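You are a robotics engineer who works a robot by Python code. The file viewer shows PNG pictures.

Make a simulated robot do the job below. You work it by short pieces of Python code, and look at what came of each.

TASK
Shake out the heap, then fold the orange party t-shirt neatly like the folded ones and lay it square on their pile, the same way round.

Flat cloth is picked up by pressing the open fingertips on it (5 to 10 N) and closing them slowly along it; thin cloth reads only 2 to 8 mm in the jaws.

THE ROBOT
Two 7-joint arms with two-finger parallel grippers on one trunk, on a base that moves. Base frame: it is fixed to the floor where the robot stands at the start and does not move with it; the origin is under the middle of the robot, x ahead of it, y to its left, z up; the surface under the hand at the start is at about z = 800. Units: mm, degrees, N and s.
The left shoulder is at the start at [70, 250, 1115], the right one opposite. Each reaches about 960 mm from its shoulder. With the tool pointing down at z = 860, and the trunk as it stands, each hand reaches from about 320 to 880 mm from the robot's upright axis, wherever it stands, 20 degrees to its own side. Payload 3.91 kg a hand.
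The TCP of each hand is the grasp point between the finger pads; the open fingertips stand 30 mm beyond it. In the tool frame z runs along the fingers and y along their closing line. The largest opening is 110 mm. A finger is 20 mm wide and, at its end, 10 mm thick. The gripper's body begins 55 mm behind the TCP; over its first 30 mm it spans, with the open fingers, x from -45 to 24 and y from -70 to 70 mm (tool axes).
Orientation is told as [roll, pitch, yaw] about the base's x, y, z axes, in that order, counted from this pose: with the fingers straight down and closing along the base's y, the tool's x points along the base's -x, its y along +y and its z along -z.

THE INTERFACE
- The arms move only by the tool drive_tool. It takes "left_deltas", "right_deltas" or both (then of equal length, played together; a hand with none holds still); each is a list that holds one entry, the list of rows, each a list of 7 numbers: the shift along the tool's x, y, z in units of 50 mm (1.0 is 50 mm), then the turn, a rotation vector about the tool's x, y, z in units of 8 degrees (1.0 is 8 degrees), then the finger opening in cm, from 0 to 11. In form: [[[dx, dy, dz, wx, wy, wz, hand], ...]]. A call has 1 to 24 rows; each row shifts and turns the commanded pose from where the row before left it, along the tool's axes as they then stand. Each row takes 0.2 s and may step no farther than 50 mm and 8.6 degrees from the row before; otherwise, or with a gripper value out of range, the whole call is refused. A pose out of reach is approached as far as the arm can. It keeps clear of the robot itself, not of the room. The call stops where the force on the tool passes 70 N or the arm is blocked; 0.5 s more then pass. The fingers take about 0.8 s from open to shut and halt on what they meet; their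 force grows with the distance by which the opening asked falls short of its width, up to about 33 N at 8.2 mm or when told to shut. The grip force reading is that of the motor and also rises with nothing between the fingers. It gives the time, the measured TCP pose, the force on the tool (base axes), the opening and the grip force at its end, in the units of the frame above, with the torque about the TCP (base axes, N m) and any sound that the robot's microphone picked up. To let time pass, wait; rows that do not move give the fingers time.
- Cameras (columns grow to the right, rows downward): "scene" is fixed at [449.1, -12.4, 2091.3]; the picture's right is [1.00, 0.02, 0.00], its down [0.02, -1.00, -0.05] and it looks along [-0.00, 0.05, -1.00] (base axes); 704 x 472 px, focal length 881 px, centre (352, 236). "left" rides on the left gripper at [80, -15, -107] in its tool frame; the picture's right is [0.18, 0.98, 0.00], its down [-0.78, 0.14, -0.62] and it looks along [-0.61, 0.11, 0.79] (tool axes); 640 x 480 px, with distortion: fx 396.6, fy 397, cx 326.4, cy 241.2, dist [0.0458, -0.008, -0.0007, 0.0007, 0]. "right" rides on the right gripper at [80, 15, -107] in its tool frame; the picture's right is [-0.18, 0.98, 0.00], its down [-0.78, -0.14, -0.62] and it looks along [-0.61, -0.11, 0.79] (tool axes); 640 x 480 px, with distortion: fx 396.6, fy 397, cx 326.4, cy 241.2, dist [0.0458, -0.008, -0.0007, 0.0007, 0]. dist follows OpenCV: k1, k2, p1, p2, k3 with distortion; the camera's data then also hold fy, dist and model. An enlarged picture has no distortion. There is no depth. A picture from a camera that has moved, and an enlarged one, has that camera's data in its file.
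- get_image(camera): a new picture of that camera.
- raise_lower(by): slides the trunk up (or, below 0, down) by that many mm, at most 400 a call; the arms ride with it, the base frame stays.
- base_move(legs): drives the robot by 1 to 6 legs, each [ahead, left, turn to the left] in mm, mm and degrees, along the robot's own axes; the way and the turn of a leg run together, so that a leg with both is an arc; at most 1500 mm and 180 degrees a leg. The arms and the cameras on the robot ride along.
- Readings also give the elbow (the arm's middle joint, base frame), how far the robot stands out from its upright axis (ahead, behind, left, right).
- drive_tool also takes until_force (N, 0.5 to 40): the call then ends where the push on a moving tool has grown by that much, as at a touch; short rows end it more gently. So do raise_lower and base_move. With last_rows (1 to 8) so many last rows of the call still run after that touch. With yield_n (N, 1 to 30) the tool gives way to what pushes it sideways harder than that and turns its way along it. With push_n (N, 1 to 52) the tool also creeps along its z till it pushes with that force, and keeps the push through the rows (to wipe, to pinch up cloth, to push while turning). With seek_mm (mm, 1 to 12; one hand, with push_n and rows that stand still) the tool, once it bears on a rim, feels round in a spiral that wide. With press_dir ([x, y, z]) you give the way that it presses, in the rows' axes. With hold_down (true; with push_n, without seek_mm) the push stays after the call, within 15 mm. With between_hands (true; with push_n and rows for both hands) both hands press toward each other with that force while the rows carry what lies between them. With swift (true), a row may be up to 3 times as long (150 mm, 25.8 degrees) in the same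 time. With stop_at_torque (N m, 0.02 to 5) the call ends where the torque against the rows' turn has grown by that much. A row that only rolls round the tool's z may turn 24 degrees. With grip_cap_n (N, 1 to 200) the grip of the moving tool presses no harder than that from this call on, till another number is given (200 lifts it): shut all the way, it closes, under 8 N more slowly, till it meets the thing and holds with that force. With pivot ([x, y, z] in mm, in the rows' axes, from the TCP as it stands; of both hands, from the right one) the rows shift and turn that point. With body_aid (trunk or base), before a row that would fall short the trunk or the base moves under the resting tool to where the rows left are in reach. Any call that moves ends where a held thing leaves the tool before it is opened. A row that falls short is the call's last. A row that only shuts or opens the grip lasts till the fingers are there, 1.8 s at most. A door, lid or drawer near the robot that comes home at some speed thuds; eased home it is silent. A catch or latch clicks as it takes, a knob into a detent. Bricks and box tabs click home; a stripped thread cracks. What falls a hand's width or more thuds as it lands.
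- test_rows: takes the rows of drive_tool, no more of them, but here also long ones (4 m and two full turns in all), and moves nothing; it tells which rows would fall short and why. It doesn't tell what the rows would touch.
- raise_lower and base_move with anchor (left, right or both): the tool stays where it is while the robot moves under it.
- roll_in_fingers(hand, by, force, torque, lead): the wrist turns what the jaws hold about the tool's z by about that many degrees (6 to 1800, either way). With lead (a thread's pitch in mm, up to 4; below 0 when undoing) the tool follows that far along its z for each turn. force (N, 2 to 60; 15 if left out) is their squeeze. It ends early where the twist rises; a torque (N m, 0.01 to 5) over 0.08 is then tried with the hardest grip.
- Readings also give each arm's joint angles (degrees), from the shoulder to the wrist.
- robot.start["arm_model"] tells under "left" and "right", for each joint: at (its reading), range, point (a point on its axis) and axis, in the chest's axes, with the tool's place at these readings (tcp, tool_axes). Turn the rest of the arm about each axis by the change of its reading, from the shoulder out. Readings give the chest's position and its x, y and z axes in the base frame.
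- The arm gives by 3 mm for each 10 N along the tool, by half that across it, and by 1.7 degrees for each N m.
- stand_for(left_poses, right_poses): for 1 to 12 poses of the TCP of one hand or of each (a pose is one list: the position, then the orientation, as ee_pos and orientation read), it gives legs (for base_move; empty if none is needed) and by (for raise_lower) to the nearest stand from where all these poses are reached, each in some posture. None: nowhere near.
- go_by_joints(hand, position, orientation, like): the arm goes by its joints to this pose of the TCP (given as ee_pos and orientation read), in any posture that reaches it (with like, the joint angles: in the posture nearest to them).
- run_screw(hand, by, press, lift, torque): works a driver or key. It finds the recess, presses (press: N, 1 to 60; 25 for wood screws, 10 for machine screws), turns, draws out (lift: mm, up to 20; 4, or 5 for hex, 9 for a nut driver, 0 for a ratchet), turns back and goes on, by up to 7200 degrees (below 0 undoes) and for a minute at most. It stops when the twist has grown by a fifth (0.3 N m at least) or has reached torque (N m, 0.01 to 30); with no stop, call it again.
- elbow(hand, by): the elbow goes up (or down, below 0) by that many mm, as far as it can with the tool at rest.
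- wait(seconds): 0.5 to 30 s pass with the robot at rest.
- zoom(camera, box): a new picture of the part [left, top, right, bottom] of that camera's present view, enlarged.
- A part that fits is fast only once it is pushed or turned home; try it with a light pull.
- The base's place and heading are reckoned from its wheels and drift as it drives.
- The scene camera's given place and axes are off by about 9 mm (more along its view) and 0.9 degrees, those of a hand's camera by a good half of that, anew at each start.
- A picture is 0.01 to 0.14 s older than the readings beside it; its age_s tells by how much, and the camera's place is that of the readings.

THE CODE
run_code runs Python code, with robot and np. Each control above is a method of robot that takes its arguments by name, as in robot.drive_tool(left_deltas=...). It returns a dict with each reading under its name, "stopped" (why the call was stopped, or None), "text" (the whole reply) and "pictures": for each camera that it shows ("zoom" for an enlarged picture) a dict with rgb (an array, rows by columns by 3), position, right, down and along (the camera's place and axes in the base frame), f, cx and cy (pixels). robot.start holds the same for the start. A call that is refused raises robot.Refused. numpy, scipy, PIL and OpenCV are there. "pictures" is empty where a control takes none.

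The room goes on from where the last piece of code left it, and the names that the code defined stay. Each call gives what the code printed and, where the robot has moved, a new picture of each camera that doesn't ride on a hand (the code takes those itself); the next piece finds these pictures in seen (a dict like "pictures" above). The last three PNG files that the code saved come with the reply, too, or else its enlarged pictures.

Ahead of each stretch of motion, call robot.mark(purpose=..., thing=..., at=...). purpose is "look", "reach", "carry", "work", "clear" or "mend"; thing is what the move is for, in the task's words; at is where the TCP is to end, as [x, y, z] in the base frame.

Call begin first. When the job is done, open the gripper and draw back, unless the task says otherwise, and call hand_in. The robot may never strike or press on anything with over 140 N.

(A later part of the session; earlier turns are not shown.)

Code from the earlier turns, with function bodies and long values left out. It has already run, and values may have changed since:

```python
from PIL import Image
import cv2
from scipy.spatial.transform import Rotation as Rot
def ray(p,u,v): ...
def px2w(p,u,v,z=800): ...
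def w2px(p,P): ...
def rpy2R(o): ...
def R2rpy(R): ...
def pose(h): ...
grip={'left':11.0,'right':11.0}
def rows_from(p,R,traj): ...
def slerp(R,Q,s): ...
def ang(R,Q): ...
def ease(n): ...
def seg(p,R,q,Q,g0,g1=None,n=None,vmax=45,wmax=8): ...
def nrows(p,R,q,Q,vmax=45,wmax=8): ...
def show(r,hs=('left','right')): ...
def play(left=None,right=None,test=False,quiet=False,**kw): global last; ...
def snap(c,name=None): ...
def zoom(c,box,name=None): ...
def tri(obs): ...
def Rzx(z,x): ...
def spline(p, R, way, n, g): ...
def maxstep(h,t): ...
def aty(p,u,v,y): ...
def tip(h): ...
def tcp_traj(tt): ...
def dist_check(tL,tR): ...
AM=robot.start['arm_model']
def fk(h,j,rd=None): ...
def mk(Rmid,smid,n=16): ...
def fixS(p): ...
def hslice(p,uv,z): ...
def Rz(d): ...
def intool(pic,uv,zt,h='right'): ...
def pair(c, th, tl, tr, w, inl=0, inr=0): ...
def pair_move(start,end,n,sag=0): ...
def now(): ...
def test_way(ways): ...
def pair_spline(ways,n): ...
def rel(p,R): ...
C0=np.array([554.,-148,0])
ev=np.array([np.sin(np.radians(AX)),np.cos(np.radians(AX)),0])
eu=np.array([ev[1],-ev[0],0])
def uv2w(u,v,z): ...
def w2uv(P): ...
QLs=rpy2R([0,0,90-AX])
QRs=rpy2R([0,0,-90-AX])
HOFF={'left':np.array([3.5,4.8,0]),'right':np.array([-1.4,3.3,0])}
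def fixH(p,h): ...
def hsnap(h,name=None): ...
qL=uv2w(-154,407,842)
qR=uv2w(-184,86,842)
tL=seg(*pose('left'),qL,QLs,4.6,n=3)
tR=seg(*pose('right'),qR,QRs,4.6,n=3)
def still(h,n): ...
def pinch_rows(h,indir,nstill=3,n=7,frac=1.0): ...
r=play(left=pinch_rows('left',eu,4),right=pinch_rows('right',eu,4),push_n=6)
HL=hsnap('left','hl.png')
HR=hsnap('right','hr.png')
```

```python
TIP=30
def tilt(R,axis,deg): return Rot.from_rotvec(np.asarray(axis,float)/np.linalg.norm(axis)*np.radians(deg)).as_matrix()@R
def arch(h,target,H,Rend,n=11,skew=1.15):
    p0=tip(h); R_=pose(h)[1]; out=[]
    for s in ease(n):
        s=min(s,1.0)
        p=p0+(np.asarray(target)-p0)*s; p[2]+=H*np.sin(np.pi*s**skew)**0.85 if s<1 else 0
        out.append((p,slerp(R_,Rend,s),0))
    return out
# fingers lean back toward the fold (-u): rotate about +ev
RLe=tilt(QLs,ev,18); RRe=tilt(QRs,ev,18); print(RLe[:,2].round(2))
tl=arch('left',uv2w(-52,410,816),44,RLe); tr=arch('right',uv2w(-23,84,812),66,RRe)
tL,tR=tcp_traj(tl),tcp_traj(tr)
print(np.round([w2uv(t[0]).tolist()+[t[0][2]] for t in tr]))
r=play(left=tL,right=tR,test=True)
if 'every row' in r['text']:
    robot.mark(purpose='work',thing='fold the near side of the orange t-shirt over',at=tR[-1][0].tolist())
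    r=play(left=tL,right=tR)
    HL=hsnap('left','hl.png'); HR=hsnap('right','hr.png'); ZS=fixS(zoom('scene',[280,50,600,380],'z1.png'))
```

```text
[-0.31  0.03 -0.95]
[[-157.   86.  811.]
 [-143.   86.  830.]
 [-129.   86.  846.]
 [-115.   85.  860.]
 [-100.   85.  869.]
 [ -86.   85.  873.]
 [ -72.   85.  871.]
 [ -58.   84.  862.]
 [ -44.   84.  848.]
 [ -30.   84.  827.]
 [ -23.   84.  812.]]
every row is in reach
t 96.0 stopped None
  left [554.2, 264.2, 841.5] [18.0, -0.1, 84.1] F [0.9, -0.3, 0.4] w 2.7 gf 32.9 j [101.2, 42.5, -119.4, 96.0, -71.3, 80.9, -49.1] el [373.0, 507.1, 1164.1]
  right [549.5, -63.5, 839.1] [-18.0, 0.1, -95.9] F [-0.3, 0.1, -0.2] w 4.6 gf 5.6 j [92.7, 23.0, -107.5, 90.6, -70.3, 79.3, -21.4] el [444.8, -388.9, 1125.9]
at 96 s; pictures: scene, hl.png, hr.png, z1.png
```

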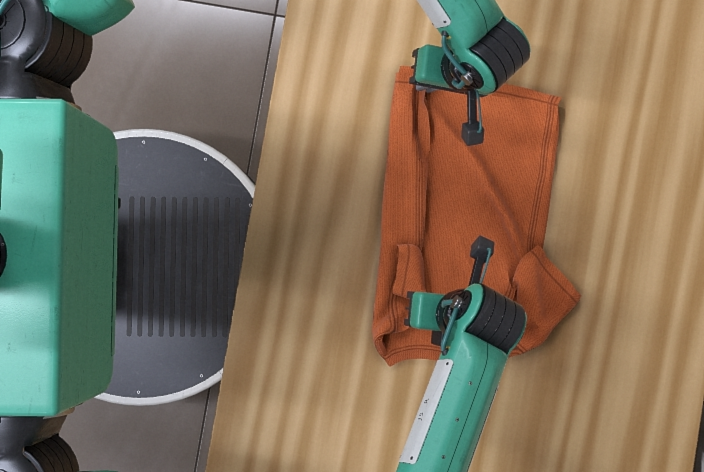

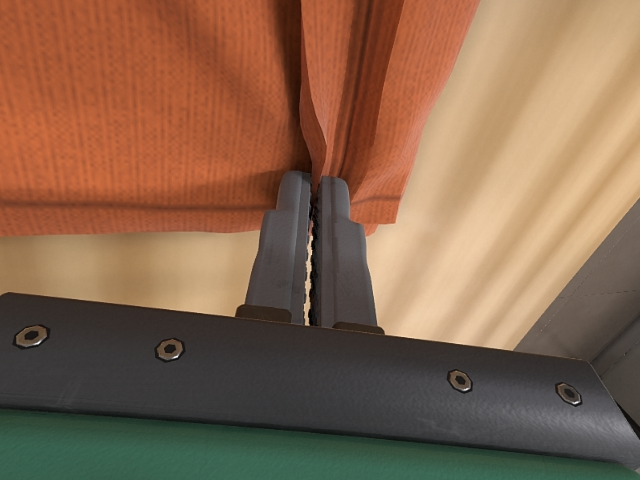

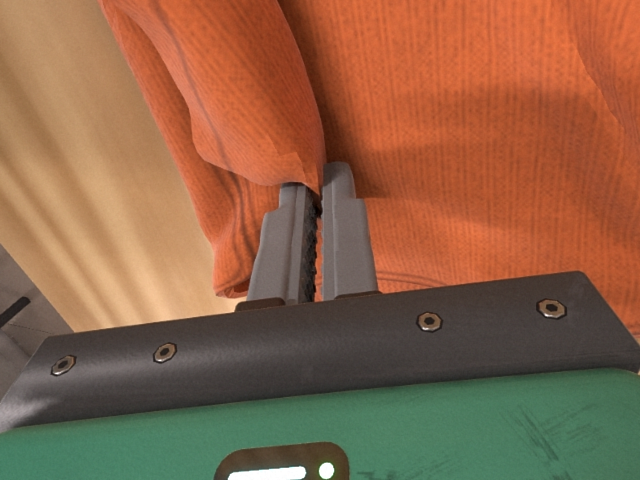

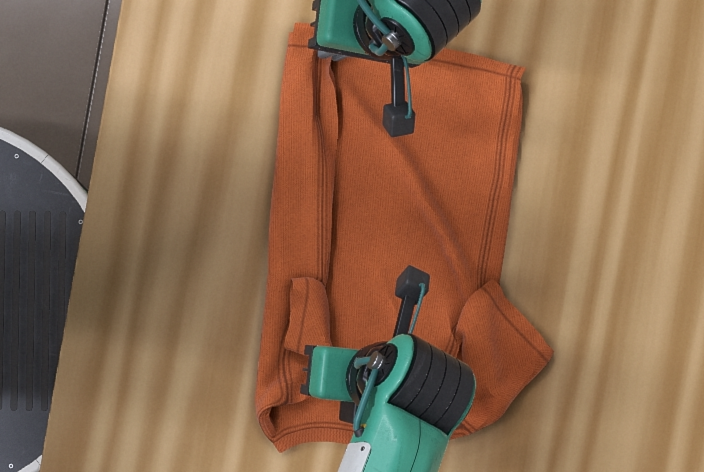

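```python
def outline(pic,z=806):
    im=pic['rgb'].astype(int); m=((im[...,0]>im[...,1]*1.55)&(im[...,0]>70)).astype(np.uint8)
    return m
def rect(pic,z=806,u0=-260,u1=260,v0=-60,v1=470,sc=1.6,name='rect.png',lines=(-90,90)):
    us=np.arange(u0,u1,1/sc); vs=np.arange(v1,v0,-1/sc); U,V=np.meshgrid(us,vs)
    P=C0+U[...,None]*eu+V[...,None]*ev+np.array([0,0,z]); px=w2px(pic,P).astype(np.float32)
    im=cv2.remap(pic['rgb'],px[...,0],px[...,1],cv2.INTER_CUBIC); raw=im.copy()
    for u in lines:
        x=int((u-u0)*sc); im[::3,x]=(255,255,255)
    for v in range(0,v1,100):
        y=int((v1-v)*sc); cv2.putText(im,str(v),(2,y),0,0.4,(255,255,255)); im[y,::6]=(255,255,255)
    for u in range(-200,201,50):
        x=int((u-u0)*sc); cv2.putText(im,str(u),(x-10,12),0,0.4,(255,255,255)); im[14:22,x]=(255,255,255) if 0<=x<im.shape[1] else 0
    Image.fromarray(im).save(name)
    m=((raw[...,0].astype(int)>raw[...,1].astype(int)*1.55)&(raw[...,0]>70))
    return us,vs,m
def edges(us,vs,m,vl):
    for v in vl:
        i=np.argmin(abs(vs-v)); x=np.where(m[i])[0]
        if len(x): print('v',v,'u',us[x[0]].round(),us[x[-1]].round())
us,vs,m=rect(ZS); edges(us,vs,m,range(20,430,40))
ZR=zoom('right',[100,0,420,300],'z2.png')
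```

```text
v 20 u -78.0 13.0
v 60 u -88.0 161.0
v 100 u -89.0 188.0
v 140 u -89.0 201.0
v 180 u -91.0 156.0
v 220 u -95.0 146.0
v 260 u -96.0 146.0
v 300 u -97.0 147.0
v 340 u -99.0 148.0
v 380 u -100.0 148.0
v 420 u -99.0 142.0
at 96 s; pictures: rect.png, z2.png
```

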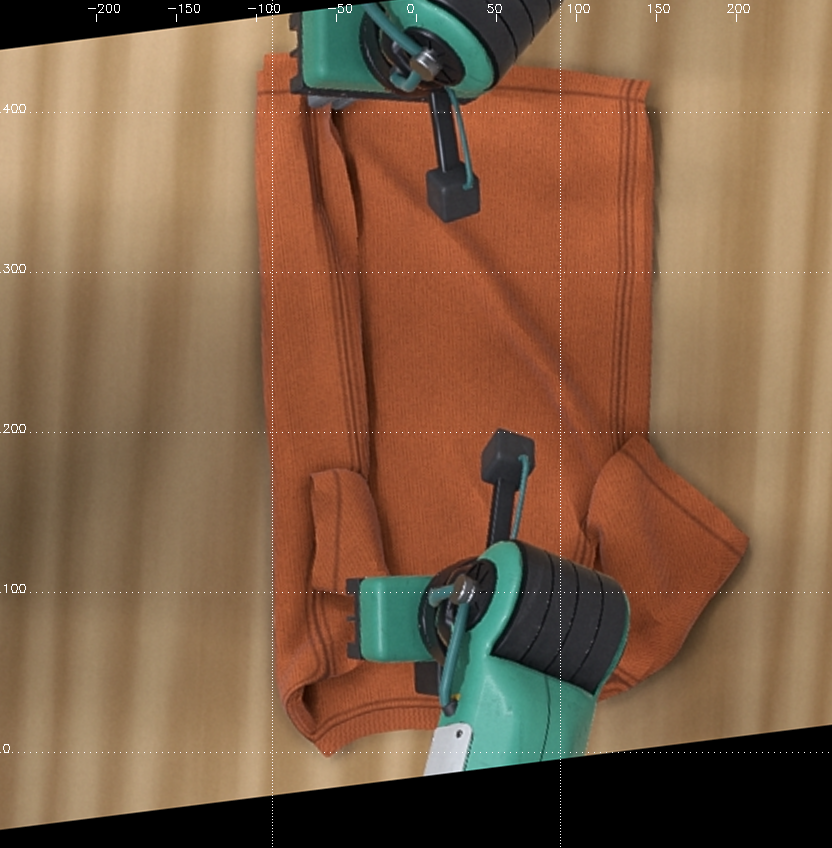

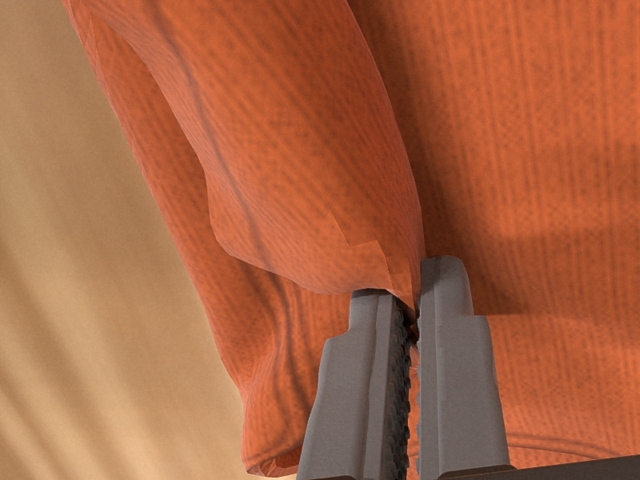

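```python
(l0,RL),(r0,RR)=now(); Zu=np.array([0,0,1.])
l1=l0+eu*11+Zu*1
tl=[(l0+eu*6+Zu*2,RL,0),(l1,RL,0),(l1+eu*5+Zu*2,RL,0),(l1+eu*10+Zu*5,RL,2.2),(l1+eu*16+Zu*10,RL,2.2),(l1+eu*28+Zu*15,RL,2.2),(l1+eu*45+Zu*22,RL,2.4)]
tr=[(r0,RR,0),(r0+eu*2,RR,0),(r0+eu*7+Zu*2,RR,0),(r0+eu*12+Zu*6,RR,2.2),(r0+eu*20+Zu*13,RR,2.2),(r0+eu*36+Zu*19,RR,2.2),(r0+eu*58+Zu*24,RR,2.4)]
QLf=tilt(QLs,ev,-0); QRf=tilt(QRs,ev,-0)
lE=uv2w(146,399,846); rE=uv2w(188,104,846)
tl+=spline(tl[-1][0],RL,[((tl[-1][0]+lE)/2+Zu*18,slerp(RL,QLf,.5)),(lE,QLf)],6,[2.4,3.5,4.6])
tr+=spline(tr[-1][0],RR,[((tr[-1][0]+rE)/2+Zu*22,slerp(RR,QRf,.5)),(rE,QRf)],6,[2.4,3.5,4.6])
tL,tR=tcp_traj(tl),tcp_traj(tr)
print(maxstep('left',tL),maxstep('right',tR))
r=play(left=tL,right=tR,test=True)
if 'every row' in r['text']:
    robot.mark(purpose='reach',thing='far side of the orange t-shirt: hem corner and sleeve',at=uv2w(188,104,832).tolist())
    r=play(left=tL,right=tR)
    HL=hsnap('left','hl.png'); HR=hsnap('right','hr.png'); ZS=fixS(zoom('scene',[280,50,600,380])); us,vs,m=rect(ZS); edges(us,vs,m,range(20,430,40))
```

```text
(np.float64(28.6), np.float64(3.7)) (np.float64(31.5), np.float64(3.7))
every row is in reach
t 99.7 stopped None
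  left [741.5, 232.7, 875.8] [0.4, 0.2, 83.8] F [0.3, -0.2, -0.1] w 46.6 gf 0.1 j [98.0, 27.7, -113.4, 65.6, -74.9, 75.3, -61.7] el [430.2, 419.9, 1159.1]
  right [752.0, -64.5, 876.5] [0.3, 0.1, -96.0] F [-0.4, -0.1, -0.5] w 46.6 gf 0.1 j [93.8, 10.0, -107.0, 55.0, -77.7, 78.4, -40.8] el [467.0, -300.9, 1137.0]
v 20 u -78.0 79.0
v 60 u -86.0 162.0
v 100 u -87.0 161.0
v 140 u -88.0 200.0
v 180 u -89.0 156.0
v 220 u -94.0 146.0
v 260 u -95.0 147.0
v 300 u -95.0 147.0
v 340 u -96.0 149.0
v 380 u -97.0 148.0
v 420 u -94.0 178.0
at 100 s; pictures: scene, hl.png, hr.png, rect.png
```

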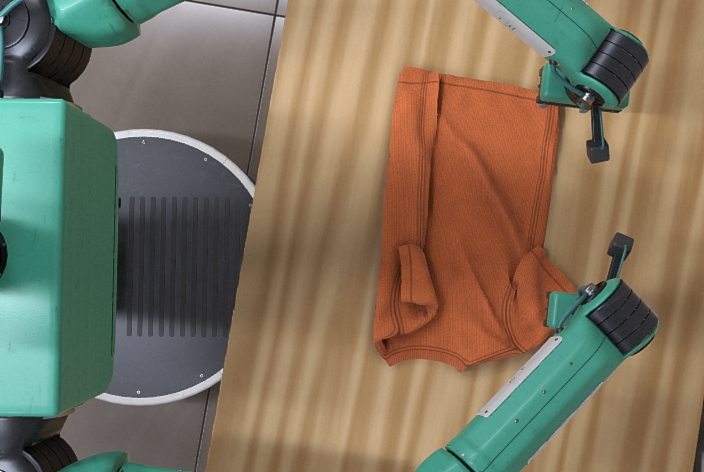

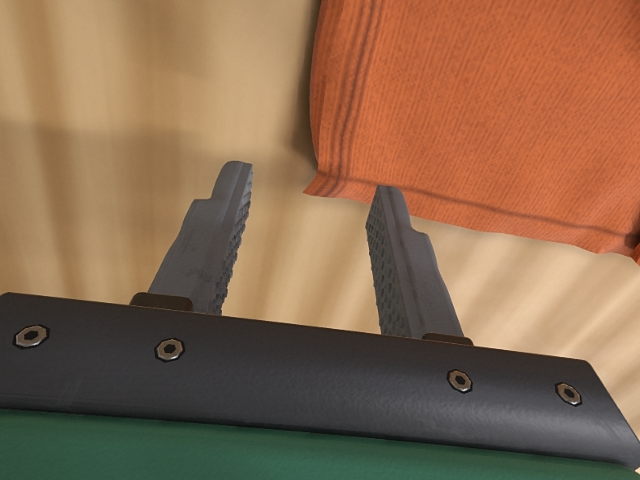

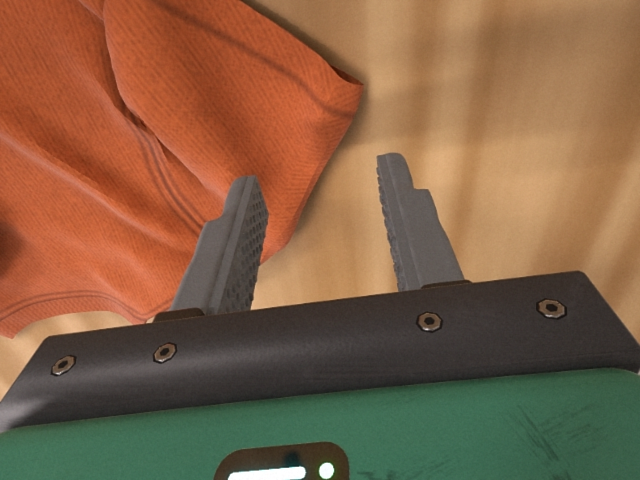

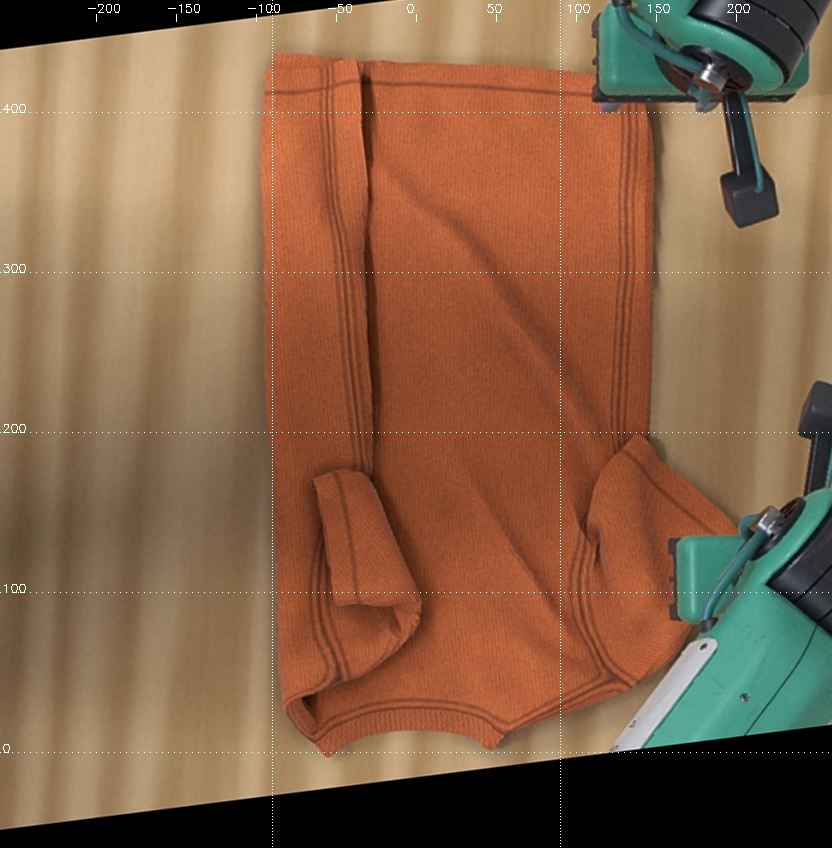

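```python
HLfar,HRfar=HL,HR
for uv in [(303,192),(317,168),(311,120),(314,60),(320,0),(380,190)]: print('L',uv,w2uv(px2w(HL,*uv,806)))
for uv in [(363,84),(350,120),(325,165),(303,215),(285,243),(250,10)]: print('R',uv,w2uv(px2w(HR,*uv,806)))
q=uv2w(-45,98,886)
tR=spline(*pose('right'),[(uv2w(70,100,895),QRs),(q,QRs)],7,[4.6,3.6,3.0])
robot.mark(purpose='mend',thing='rolled-back cuff of the orange t-shirt',at=uv2w(-45,112,842).tolist())
r=play(right=tR)
HR=hsnap('right','hr.png'); ZR=fixH(zoom('right',[180,0,460,230],'z1.png'),'right')
```

```text
L (303, 192) [148.7 420.5]
L (317, 168) [143.7 405.8]
L (311, 120) [150.3 382.5]
L (314, 60) [152.9 357.3]
L (320, 0) [153.9 336.2]
L (380, 190) [109.8 412.6]
R (363, 84) [211.4 127.9]
R (350, 120) [203.7 113.3]
R (325, 165) [188.4  93.1]
R (303, 215) [171.3  66. ]
R (285, 243) [157.1  49.1]
R (250, 10) [171.5 162.9]
t 101.6 stopped None
  right [519.3, -46.3, 886.7] [-0.1, -0.1, -96.0] F [-0.1, -0.1, -0.4] w 29.6 gf 0.0 j [101.9, 23.6, -109.6, 107.1, -83.7, 72.9, -3.3] el [437.0, -393.1, 1186.1]
at 102 s; pictures: scene, hr.png, z1.png
```

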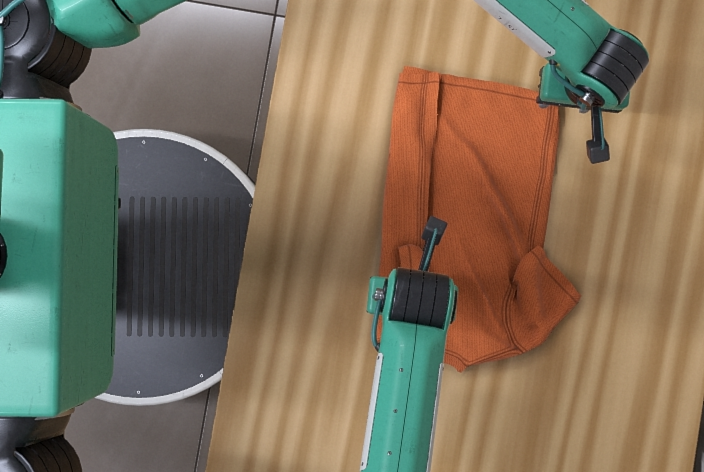

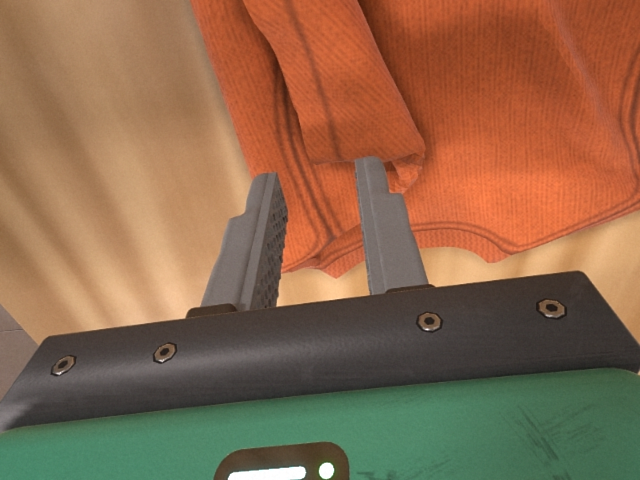

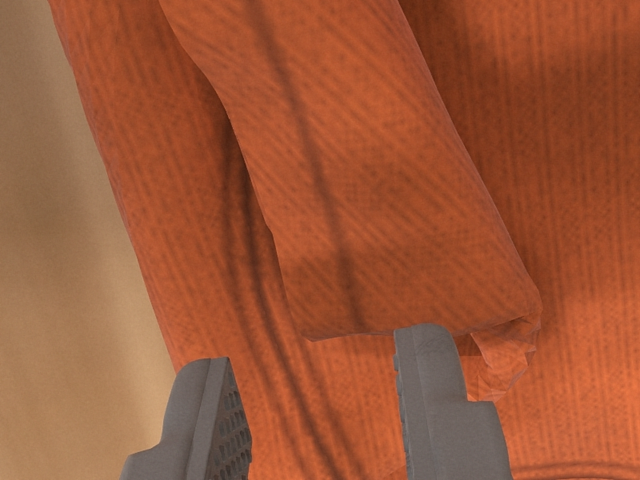

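```python
def r2px(pic,x,y,z=806,u0=-260,v1=470,sc=1.6): return tuple(w2px(pic,uv2w(u0+x/sc,v1-y/sc,z)))
for nm,(rx,ry),uv in [('corner',(335,604),(307,339)),('loop',(421,598),(540,298)),('neck',(328,757),None),('shoulder',(341,680),None)]:
    if uv: X,res=tri([(ZS,r2px(ZS,rx,ry)),(ZR,uv)]); print(nm,w2uv(X),X[2],res)
for nm,(rx,ry),uv in [('neckN',(328,757),(333,278)),('shoulder',(341,680),(330,240)),('neckF',(497,748),(492,262))]:
    X,res=tri([(ZS,r2px(ZS,rx,ry)),(HR,uv)]); print(nm,w2uv(X),X[2],res)
```

```text
corner [-50.6  92.3] 822.9 [1.1 1.1]
loop [ 0.6 96.6] 831.0 [0. 0.]
neckN [-55.6  -3.5] 801.2 [0.9 0.9]
shoulder [-49.   46.1] 824.4 [1. 1.]
neckF [46.4  1.7] 809.8 [3.9 3.9]
at 102 s; pictures: none, as the robot has not moved
```

```python
def pinch_rows(h,indir,nstill=3,n=7,frac=1.0,p=None,Rr=None,g0=None):
    if p is None: p,Rr=pose(h)
    g0=g0 or grip[h]; t=[(p,Rr,g0)]*nstill
    gs=list(np.linspace(g0,1.3,n)[1:])+[0]
    gl=[g0]+gs   # the jaws run one row behind the arm
    for g,gg in zip(gs+[0],gl):
        sh=(g0-max(g,0.4))*5*frac
        t.append((p+np.asarray(indir)*sh,Rr,gg))
    return t+[t[-1]]*3
q=uv2w(-48,104,845)
tR=seg(*pose('right'),q,QRs,3.0,n=4)
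tR+=pinch_rows('right',eu,1,4,p=q,Rr=QRs,g0=3.0)
r=play(right=tR)
HR=hsnap('right','hr.png'); ZR=fixH(zoom('right',[200,60,440,250],'z1.png'),'right')
```

```text
t 105.1 stopped None
  right [530.4, -40.1, 845.3] [-0.1, -0.2, -96.0] F [-0.2, 0.0, 0.1] w 2.3 gf 33.1 j [98.4, 21.5, -112.0, 103.6, -86.7, 70.0, -4.0] el [446.1, -378.9, 1164.0]
at 105 s; pictures: scene, hr.png, z1.png
```

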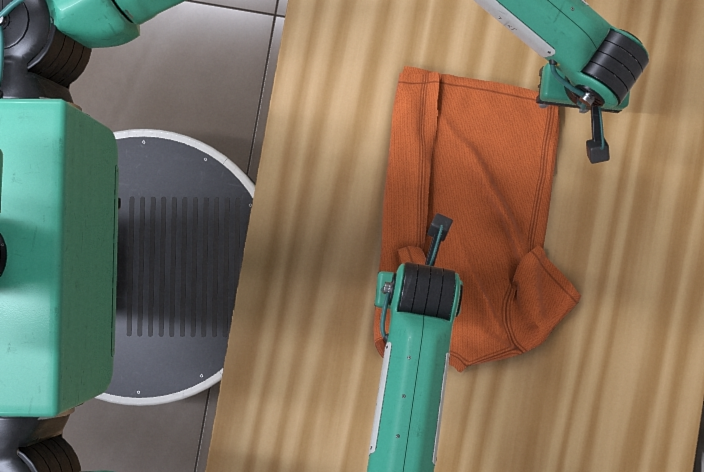

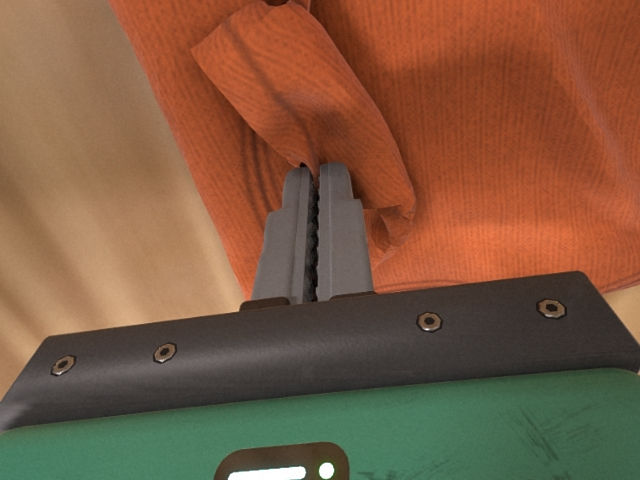

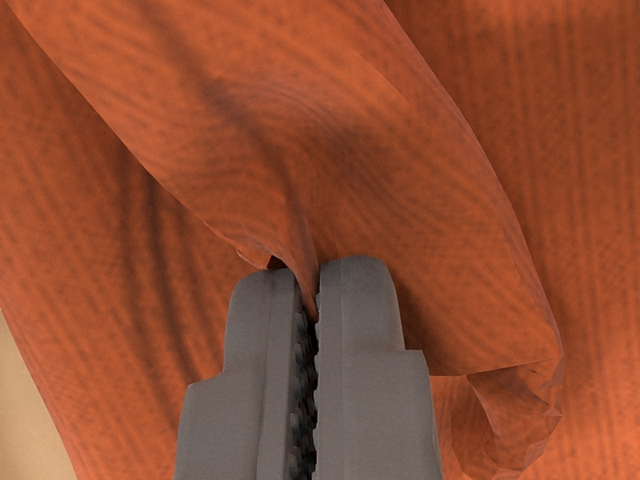

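```python
RRe=tilt(QRs,ev,25)
tr=arch('right',uv2w(24,122,816),28,RRe,n=7)
robot.mark(purpose='mend',thing='rolled-back cuff of the orange t-shirt',at=tcp_traj(tr)[-1][0].tolist())
r=play(right=tcp_traj(tr))
HR=hsnap('right','hr.png'); ZS=fixS(zoom('scene',[280,50,600,380])); us,vs,m=rect(ZS); edges(us,vs,m,range(20,430,40))
```

```text
t 107.0 stopped None
  right [602.4, -30.3, 842.7] [-24.8, 0.3, -96.0] F [-0.4, -0.3, -0.1] w 2.3 gf 33.0 j [89.9, 14.1, -105.3, 71.4, -63.3, 87.2, -30.8] el [463.2, -329.0, 1110.0]
v 20 u -74.0 59.0
v 60 u -83.0 77.0
v 100 u -86.0 34.0
v 140 u -86.0 25.0
v 180 u -88.0 131.0
v 220 u -91.0 146.0
v 260 u -94.0 147.0
v 300 u -93.0 148.0
v 340 u -94.0 148.0
v 380 u -96.0 149.0
v 420 u -94.0 177.0
at 107 s; pictures: scene, hr.png, rect.png
```

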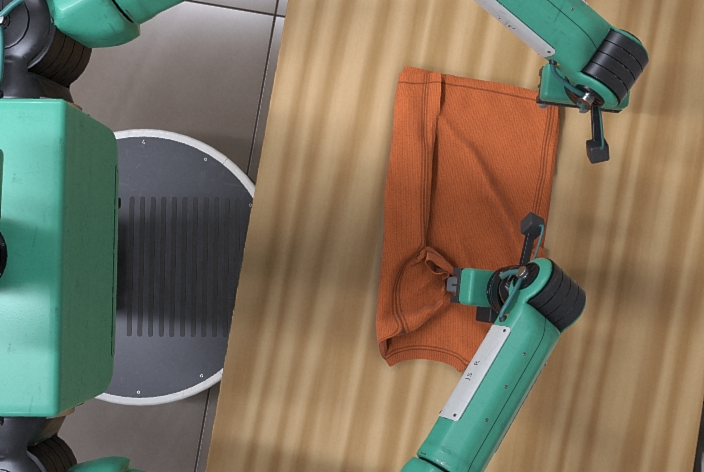

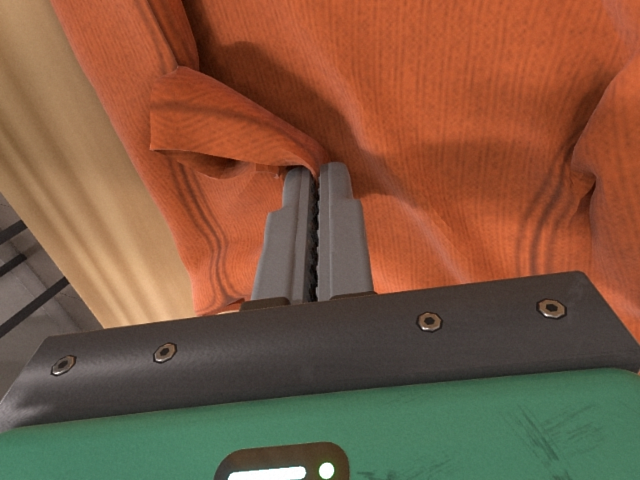

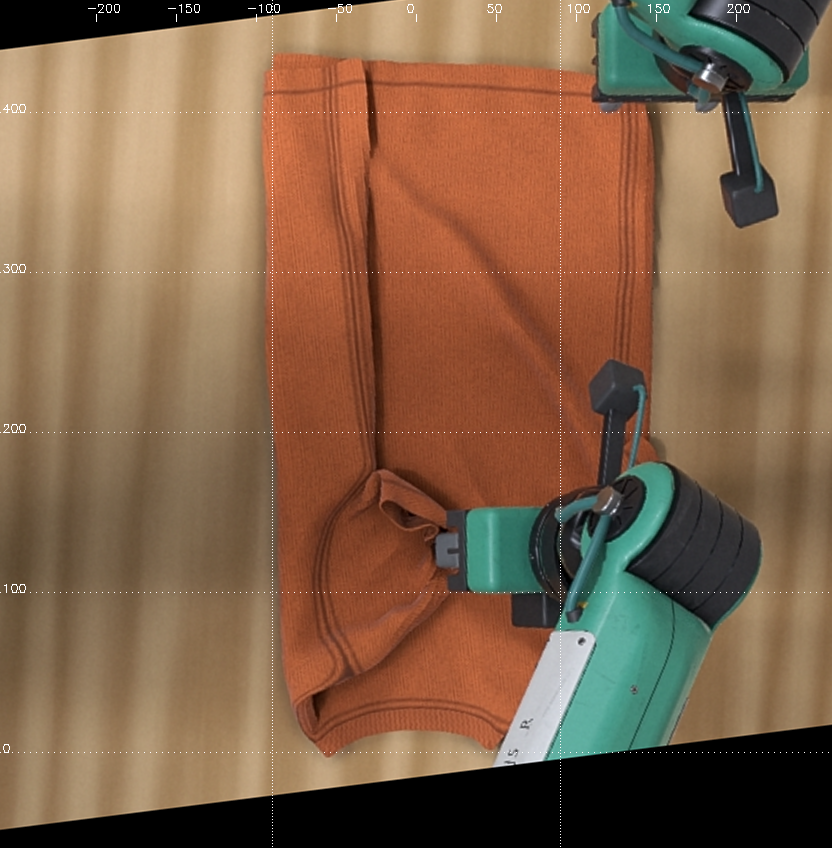

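```python
r0=tip('right'); RR=pose('right')[1]
d=eu*0.75+ev*0.66
RRe=tilt(tilt(QRs,ev,33),eu,-18); print(RRe[:,2].round(2))
r1=r0+ev*10-eu*3+Zu*1
tr=[((r0+r1)/2,slerp(RR,RRe,0.35),0),(r1,slerp(RR,RRe,0.7),0),(r1,RRe,0),(r1+d*3+Zu*3,RRe,0),(r1+d*6+Zu*7,RRe,2.0),(r1+d*12+Zu*12,RRe,2.0),(r1+d*28+Zu*17,RRe,2.0),(r1+d*50+Zu*24,RRe,2.2)]
rE=uv2w(196,108,846)
tr+=spline(tr[-1][0],RRe,[((tr[-1][0]+rE)/2+Zu*18,slerp(RRe,QRs,.5)),(rE,QRs)],7,[2.2,3.5,4.6])
tR=tcp_traj(tr); print(maxstep('right',tR))
r=play(right=tR,test=True)
if 'every row' in r['text']:
    r=play(right=tR[:8],quiet=True) if False else None
    robot.mark(purpose='reach',thing='far sleeve of the orange t-shirt',at=uv2w(196,108,832).tolist())
    r=play(right=tR)
    HR=hsnap('right','hr.png'); ZS=fixS(zoom('scene',[280,50,600,380])); us,vs,m=rect(ZS); edges(us,vs,m,range(20,430,40))
```

```text
[-0.57 -0.2  -0.8 ]
(np.float64(25.5), np.float64(7.0))
every row is in reach
t 111.2 stopped None
  right [760.7, -61.6, 875.5] [-0.2, -0.5, -96.1] F [-0.2, 0.1, -0.3] w 44.3 gf 0.1 j [95.0, 7.3, -111.0, 50.7, -73.2, 77.9, -43.3] el [467.8, -282.0, 1143.0]
v 20 u -72.0 79.0
v 60 u -82.0 162.0
v 100 u -86.0 171.0
v 140 u -88.0 174.0
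v 180 u -89.0 156.0
v 220 u -94.0 146.0
v 260 u -95.0 147.0
v 300 u -95.0 148.0
v 340 u -96.0 149.0
v 380 u -97.0 149.0
v 420 u -94.0 178.0
at 111 s; pictures: scene, hr.png, rect.png
```

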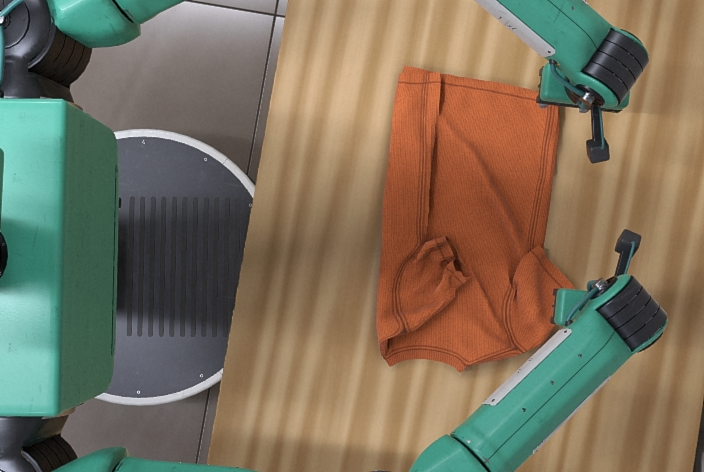

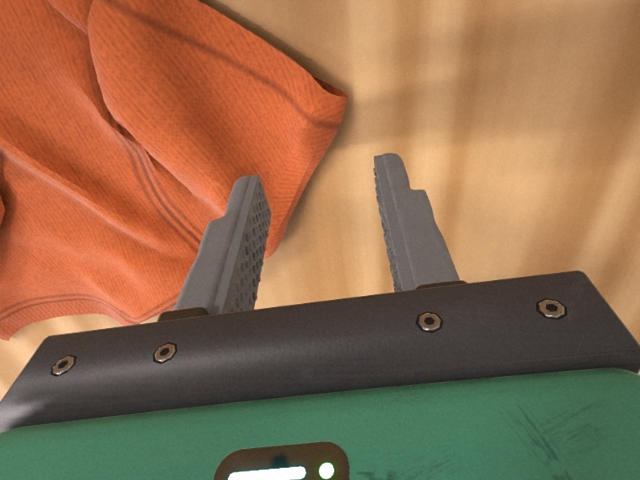

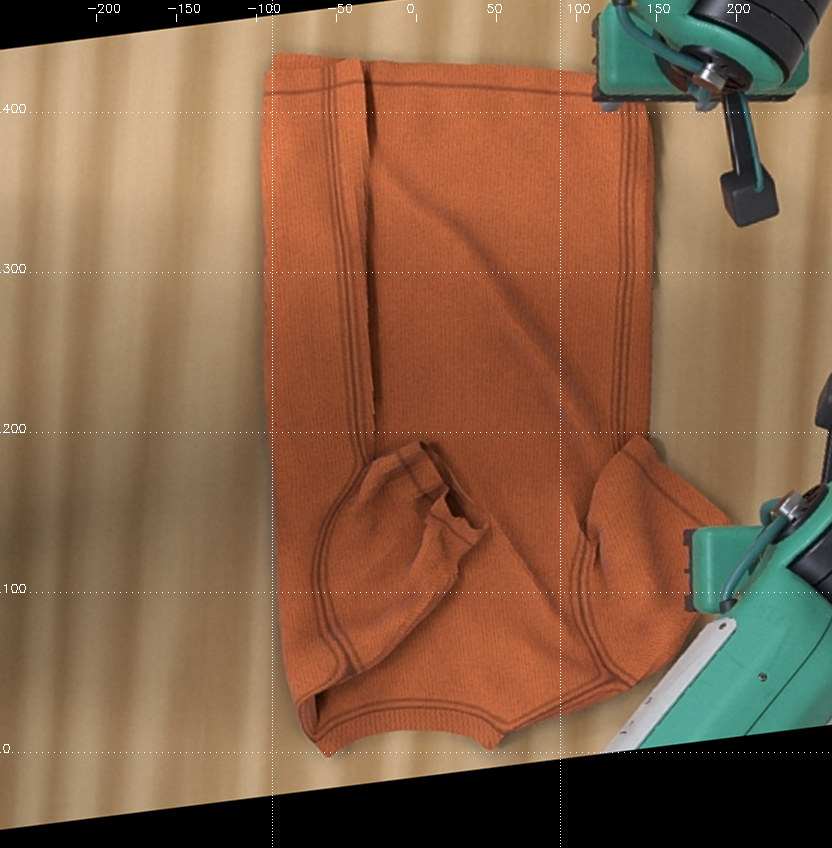

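```python
qL=uv2w(144,396,840); qR=uv2w(208,120,836)
tL=seg(*pose('left'),qL,QLs,4.6,n=4); tR=seg(*pose('right'),qR,QRs,4.6,n=4)
robot.mark(purpose='reach',thing='far side of the orange t-shirt: hem corner and cuff',at=qR.tolist())
r=play(left=tL,right=tR)
HL0=hsnap('left'); HR0=hsnap('right')
robot.mark(purpose='work',thing='pinch the far side of the orange t-shirt',at=(qR-eu*21).tolist())
r=play(left=pinch_rows('left',-eu,7),right=pinch_rows('right',-eu,7),push_n=6)
HL=hsnap('left'); HR=hsnap('right')
Image.fromarray(np.vstack([np.hstack([HL0['rgb'][:330],HR0['rgb'][:330]]),np.hstack([HL['rgb'][:330],HR['rgb'][:330]])])).save('h.png')
print(w2uv(pose('left')[0]),w2uv(pose('right')[0]))
```

```text
t 112.5 stopped None
  left [738.5, 230.6, 839.8] [0.0, -0.3, 83.9] F [0.0, -0.4, 0.0] w 46.6 gf 0.0 j [95.3, 27.4, -114.1, 65.9, -76.8, 72.4, -60.6] el [432.9, 418.0, 1140.9]
  right [773.2, -49.8, 836.8] [-0.2, 0.4, -96.1] F [-0.1, -0.3, -0.2] w 44.3 gf 0.1 j [90.6, 3.6, -110.9, 43.3, -73.8, 75.9, -46.4] el [470.0, -257.0, 1112.9]
t 121.0 stopped None
  left [718.6, 231.8, 836.4] [-0.1, -0.1, 84.0] F [-0.3, 0.1, 5.7] w 3.1 gf 5.3 j [95.8, 29.8, -114.4, 71.1, -78.1, 71.3, -57.7] el [425.1, 432.8, 1143.1]
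  right [752.8, -47.4, 832.0] [-0.1, 0.6, -95.8] F [1.1, 0.3, 6.2] w 3.6 gf 4.6 j [91.4, 6.3, -111.3, 50.6, -74.8, 74.1, -42.3] el [470.2, -275.9, 1117.9]
[124.  394.9] [187.2 120.8]
at 121 s; pictures: scene, h.png
```

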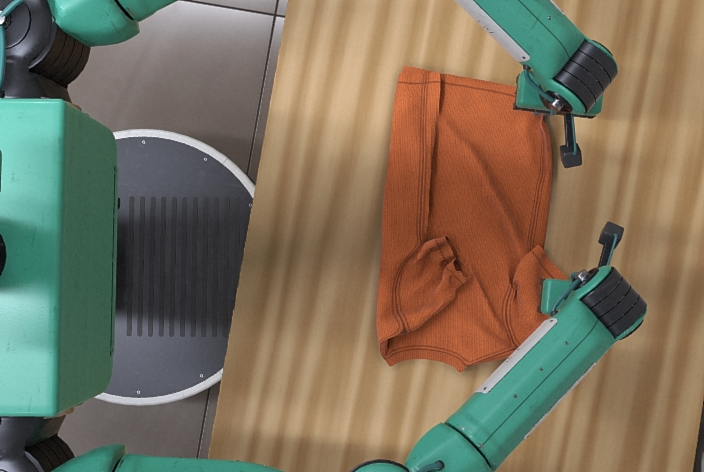

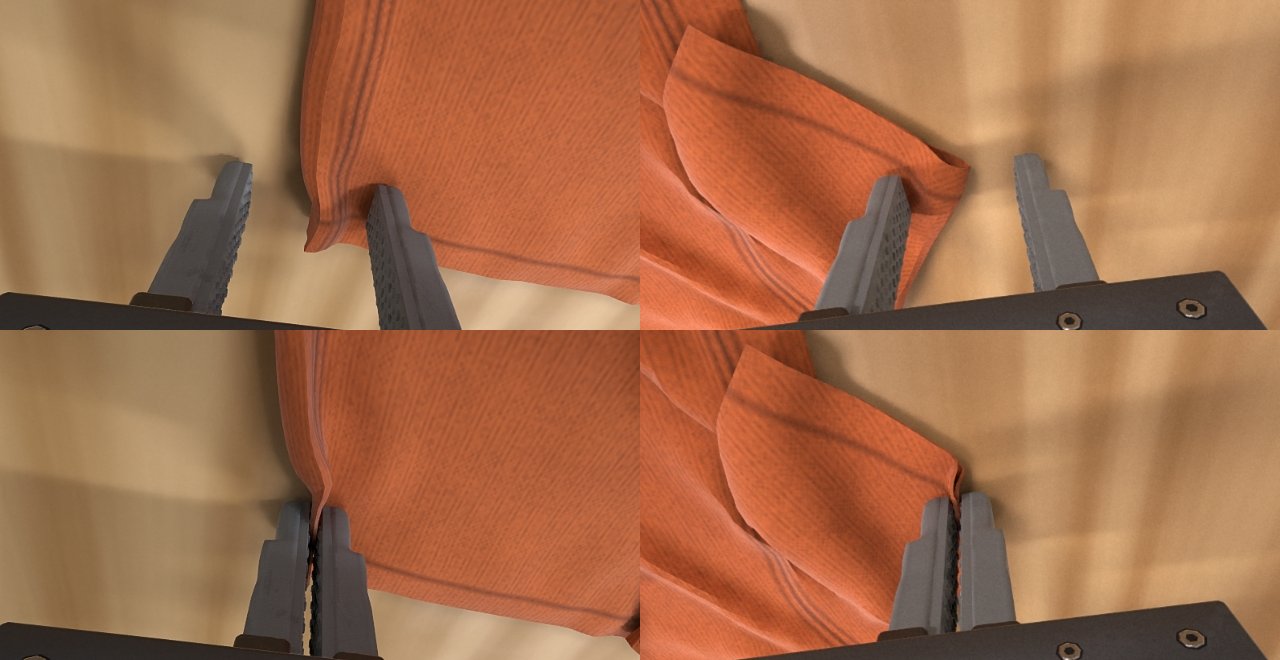

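```python
RLe=tilt(QLs,ev,-20); RRe=tilt(QRs,ev,-25)
tl=arch('left',uv2w(50,398,816),42,RLe,n=12); tr=arch('right',uv2w(4,118,820),82,RRe,n=12)
tL,tR=tcp_traj(tl),tcp_traj(tr)
r=play(left=tL,right=tR,test=True)
if 'every row' in r['text']:
    robot.mark(purpose='work',thing='fold the far side of the orange t-shirt over',at=tR[-1][0].tolist())
    r=play(left=tL,right=tR)
    HL=hsnap('left','hl.png'); HR=hsnap('right','hr.png'); ZS=fixS(zoom('scene',[280,50,600,380])); us,vs,m=rect(ZS); edges(us,vs,m,range(20,430,40))
```

```text
every row is in reach
t 124.4 stopped None
  left [634.8, 244.8, 840.9] [-20.0, 0.1, 84.1] F [0.0, -0.3, 0.9] w 3.1 gf 5.1 j [101.7, 45.5, -120.0, 104.3, -105.9, 55.3, -30.6] el [359.0, 523.0, 1165.0]
  right [557.7, -29.2, 844.5] [25.1, -0.1, -96.1] F [-0.4, -0.2, -0.2] w 3.4 gf 4.9 j [105.4, 15.1, -122.4, 110.2, -112.7, 64.3, 19.1] el [448.9, -337.9, 1209.1]
v 20 u -21.0 86.0
v 60 u -29.0 102.0
v 100 u 29.0 102.0
v 140 u 28.0 101.0
v 180 u -89.0 99.0
v 220 u -94.0 99.0
v 260 u -96.0 96.0
v 300 u -96.0 92.0
v 340 u -97.0 89.0
v 380 u -99.0 87.0
v 420 u -98.0 -62.0
at 125 s; pictures: scene, hl.png, hr.png, rect.png
```

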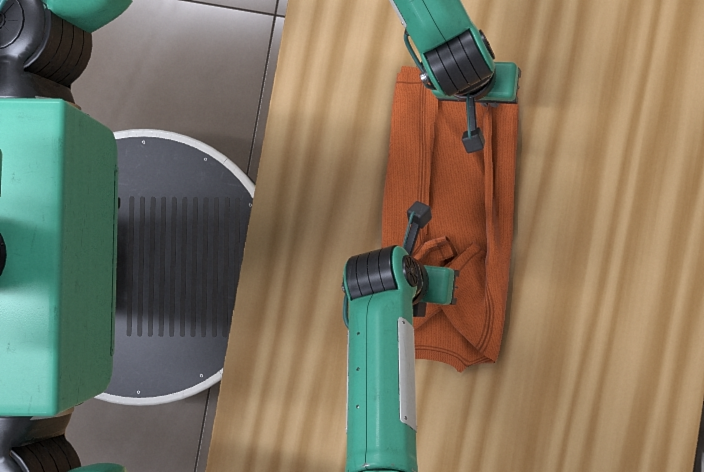

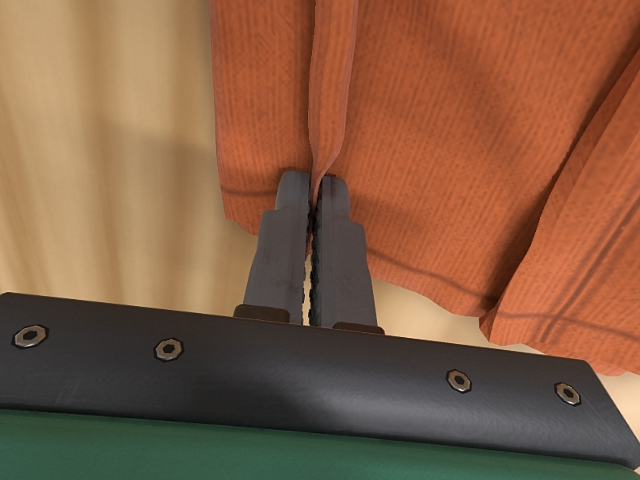

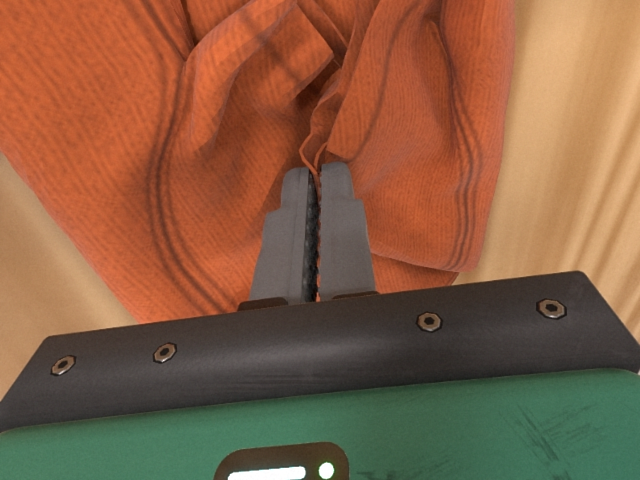

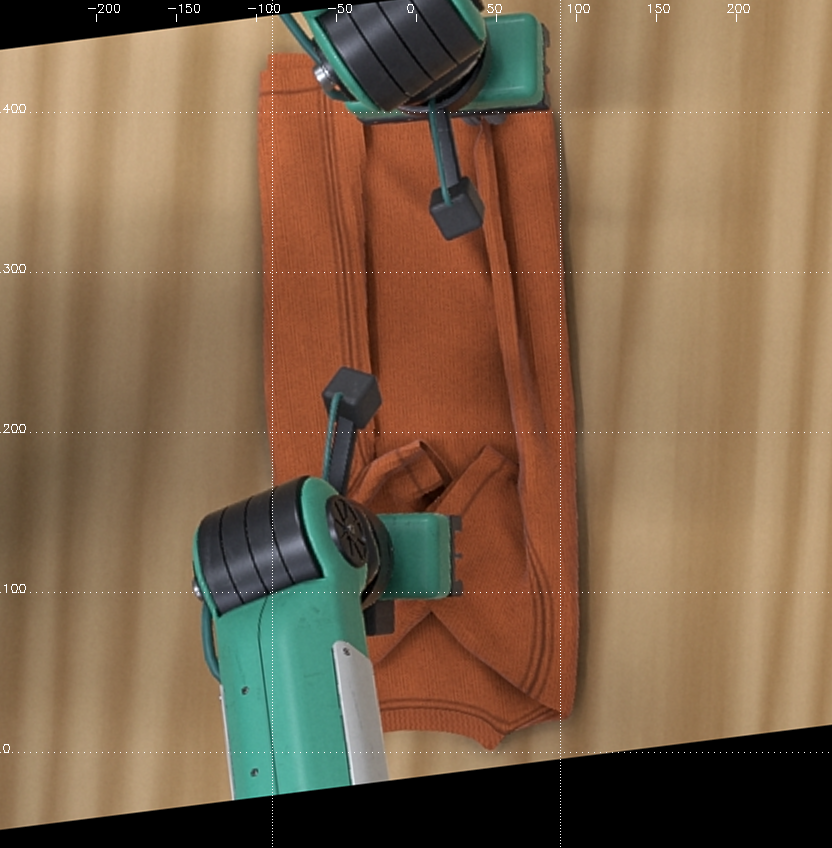

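```python
def endR(h,lean_v=0,lean_in=0,ev_=None):
    # closing along the shirt's length, camera outward; fingers lean toward +v by lean_v and toward the middle by lean_in
    e_v=ev if ev_ is None else ev_; e_u=np.array([e_v[1],-e_v[0],0]); sg=1 if h=='left' else -1
    z=e_v*np.sin(np.radians(lean_v))-Zu*np.cos(np.radians(lean_v))
    z=z*np.cos(np.radians(lean_in))-sg*e_u*np.sin(np.radians(lean_in))
    return Rzx(z,sg*e_u)
def ep(uL,vL,uR,vR,z,lv,li): return [(uv2w(uL,vL,z),endR('left',lv,li)),(uv2w(uR,vR,z),endR('right',lv,li))]
for li in (0,6,12):
    print(li)
    test_way([ep(75,430,-85,330,880,0,li),ep(63,420,-73,433,850,0,li),ep(63,420,-73,433,803,-8,li),ep(63,230,-73,230,930,0,li),ep(70,50,-62,55,825,15,li),ep(70,25,-62,30,808,15,li),ep(70,50,-62,55,808,25,li),ep(70,200,-62,200,1050,0,li)])
```

```text
0
right hand would fall short: row 2, 3 (row 2: joint 2 at its end (1 is at the shoulder); short by 5.0 mm and 0.0 degrees; another posture of the arm reaches the last pose; with body_aid the robot looks for a place from which the rows are in reach)
6
right hand would fall short: row 2, 3 (row 2: joint 2 at its end (1 is at the shoulder); short by 3.0 mm and 0.0 degrees; another posture of the arm reaches the last pose; with body_aid the robot looks for a place from which the rows are in reach)
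12
right hand would fall short: row 3 (row 3: joint 2 at its end (1 is at the shoulder); short by 47.0 mm and 8.0 degrees; another posture of the arm reaches the last pose; with body_aid the robot looks for a place from which the rows are in reach)
at 125 s; pictures: scene
```

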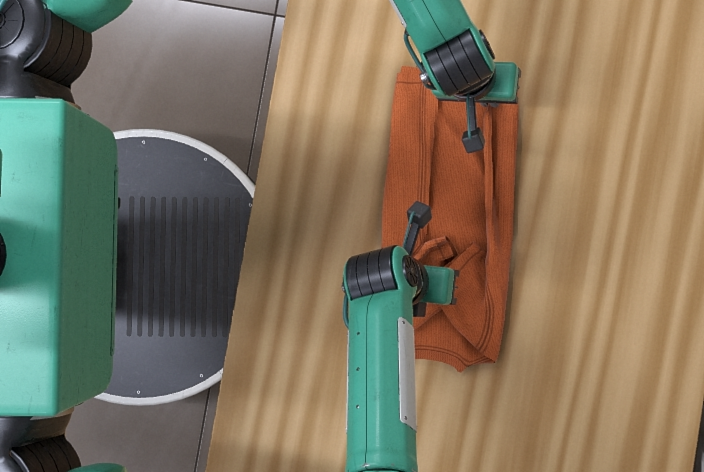

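```python
from scipy.optimize import least_squares
def ik(h,p,R,j0,elz=None,rd=None):
    rg=np.array(AM[h]['range'])
    def f(j):
        q,Q,pts=fk(h,j,rd); e=list(q-p)+list(Rot.from_matrix(Q@R.T).as_rotvec(degrees=True)*3)
        e+= [0.3*(pts[3][2]-elz)] if elz else []
        return np.array(e+list(0.002*(j-j0)))
    s=least_squares(f,np.array(j0,float)); q,Q,pts=fk(h,s.x,rd)
    return s.x.round(),np.linalg.norm(q-p).round(1),pts[3].round()
for lv in (-8,0):
  P,R_=ep(63,420,-73,433,803,lv,4)[1]
  for elz in (1100,1150,1200,1230,1260):
    print(lv,elz,ik('right',P-R_[:,2]*30,R_,[105,-15,-120,70,-80,75,-70],elz))
for lv in (15,25):
  P,R_=ep(70,25,-62,30,808,lv,6)[0]
  for elz in (1100,1150,1200):
    print('L',lv,elz,ik('left',P-R_[:,2]*30,R_,[96,-14,-115,50,-77,90,50],elz))
```

```text
-8 1100 (array([  88.,  -32., -109.,   43.,  -83.,   84.,  -99.]), np.float64(0.0), array([ 398.,  -20., 1100.]))
-8 1150 (array([  99.,  -37., -128.,   43.,  -57.,   74., -103.]), np.float64(0.0), array([ 379.,    3., 1150.]))
-8 1200 (array([ 112.,  -50., -163.,   44.,   -8.,   64., -118.]), np.float64(1.2), array([ 311.,   61., 1192.]))
-8 1230 (array([ 114.,  -50., -162.,   47.,   -9.,   62., -118.]), np.float64(4.0), array([ 310.,   59., 1200.]))
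-8 1260 (array([ 115.,  -49., -160.,   49.,   -9.,   60., -118.]), np.float64(6.7), array([ 309.,   58., 1208.]))
0 1100 (array([  88.,  -26., -105.,   54.,  -87.,   77.,  -94.]), np.float64(0.0), array([ 422.,  -59., 1100.]))
0 1150 (array([  97.,  -29., -119.,   54.,  -68.,   68.,  -96.]), np.float64(0.0), array([ 410.,  -41., 1150.]))
0 1200 (array([ 108.,  -36., -138.,   54.,  -41.,   58., -105.]), np.float64(0.0), array([ 374.,   -3., 1200.]))
0 1230 (array([ 118.,  -47., -159.,   54.,   -4.,   52., -121.]), np.float64(0.8), array([ 314.,   49., 1223.]))
0 1260 (array([ 119.,  -47., -158.,   56.,   -4.,   50., -121.]), np.float64(3.4), array([ 312.,   48., 1229.]))
L 15 1100 (array([  89.,  -17., -108.,   44.,  -82.,   92.,   55.]), np.float64(0.0), array([ 446.,  114., 1100.]))
L 15 1150 (array([  97.,  -22., -130.,   44.,  -57.,   83.,   52.]), np.float64(0.0), array([ 434.,   87., 1150.]))
L 15 1200 (array([ 107.,  -36., -169.,   45.,  -10.,   72.,   36.]), np.float64(1.0), array([ 382.,   11., 1193.]))
L 25 1100 (array([  89.,  -26., -119.,   33.,  -77.,   97.,   52.]), np.float64(0.0), array([ 422.,   60., 1100.]))
L 25 1150 (array([ 100.,  -39., -174.,   33.,  -17.,   84.,   40.]), np.float64(0.3), array([ 376.,   -5., 1149.]))
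L 25 1200 (array([ 104.,  -39., -171.,   39.,  -17.,   80.,   41.]), np.float64(5.0), array([ 375.,   -4., 1169.]))
at 125 s; pictures: none, as the robot has not moved
```

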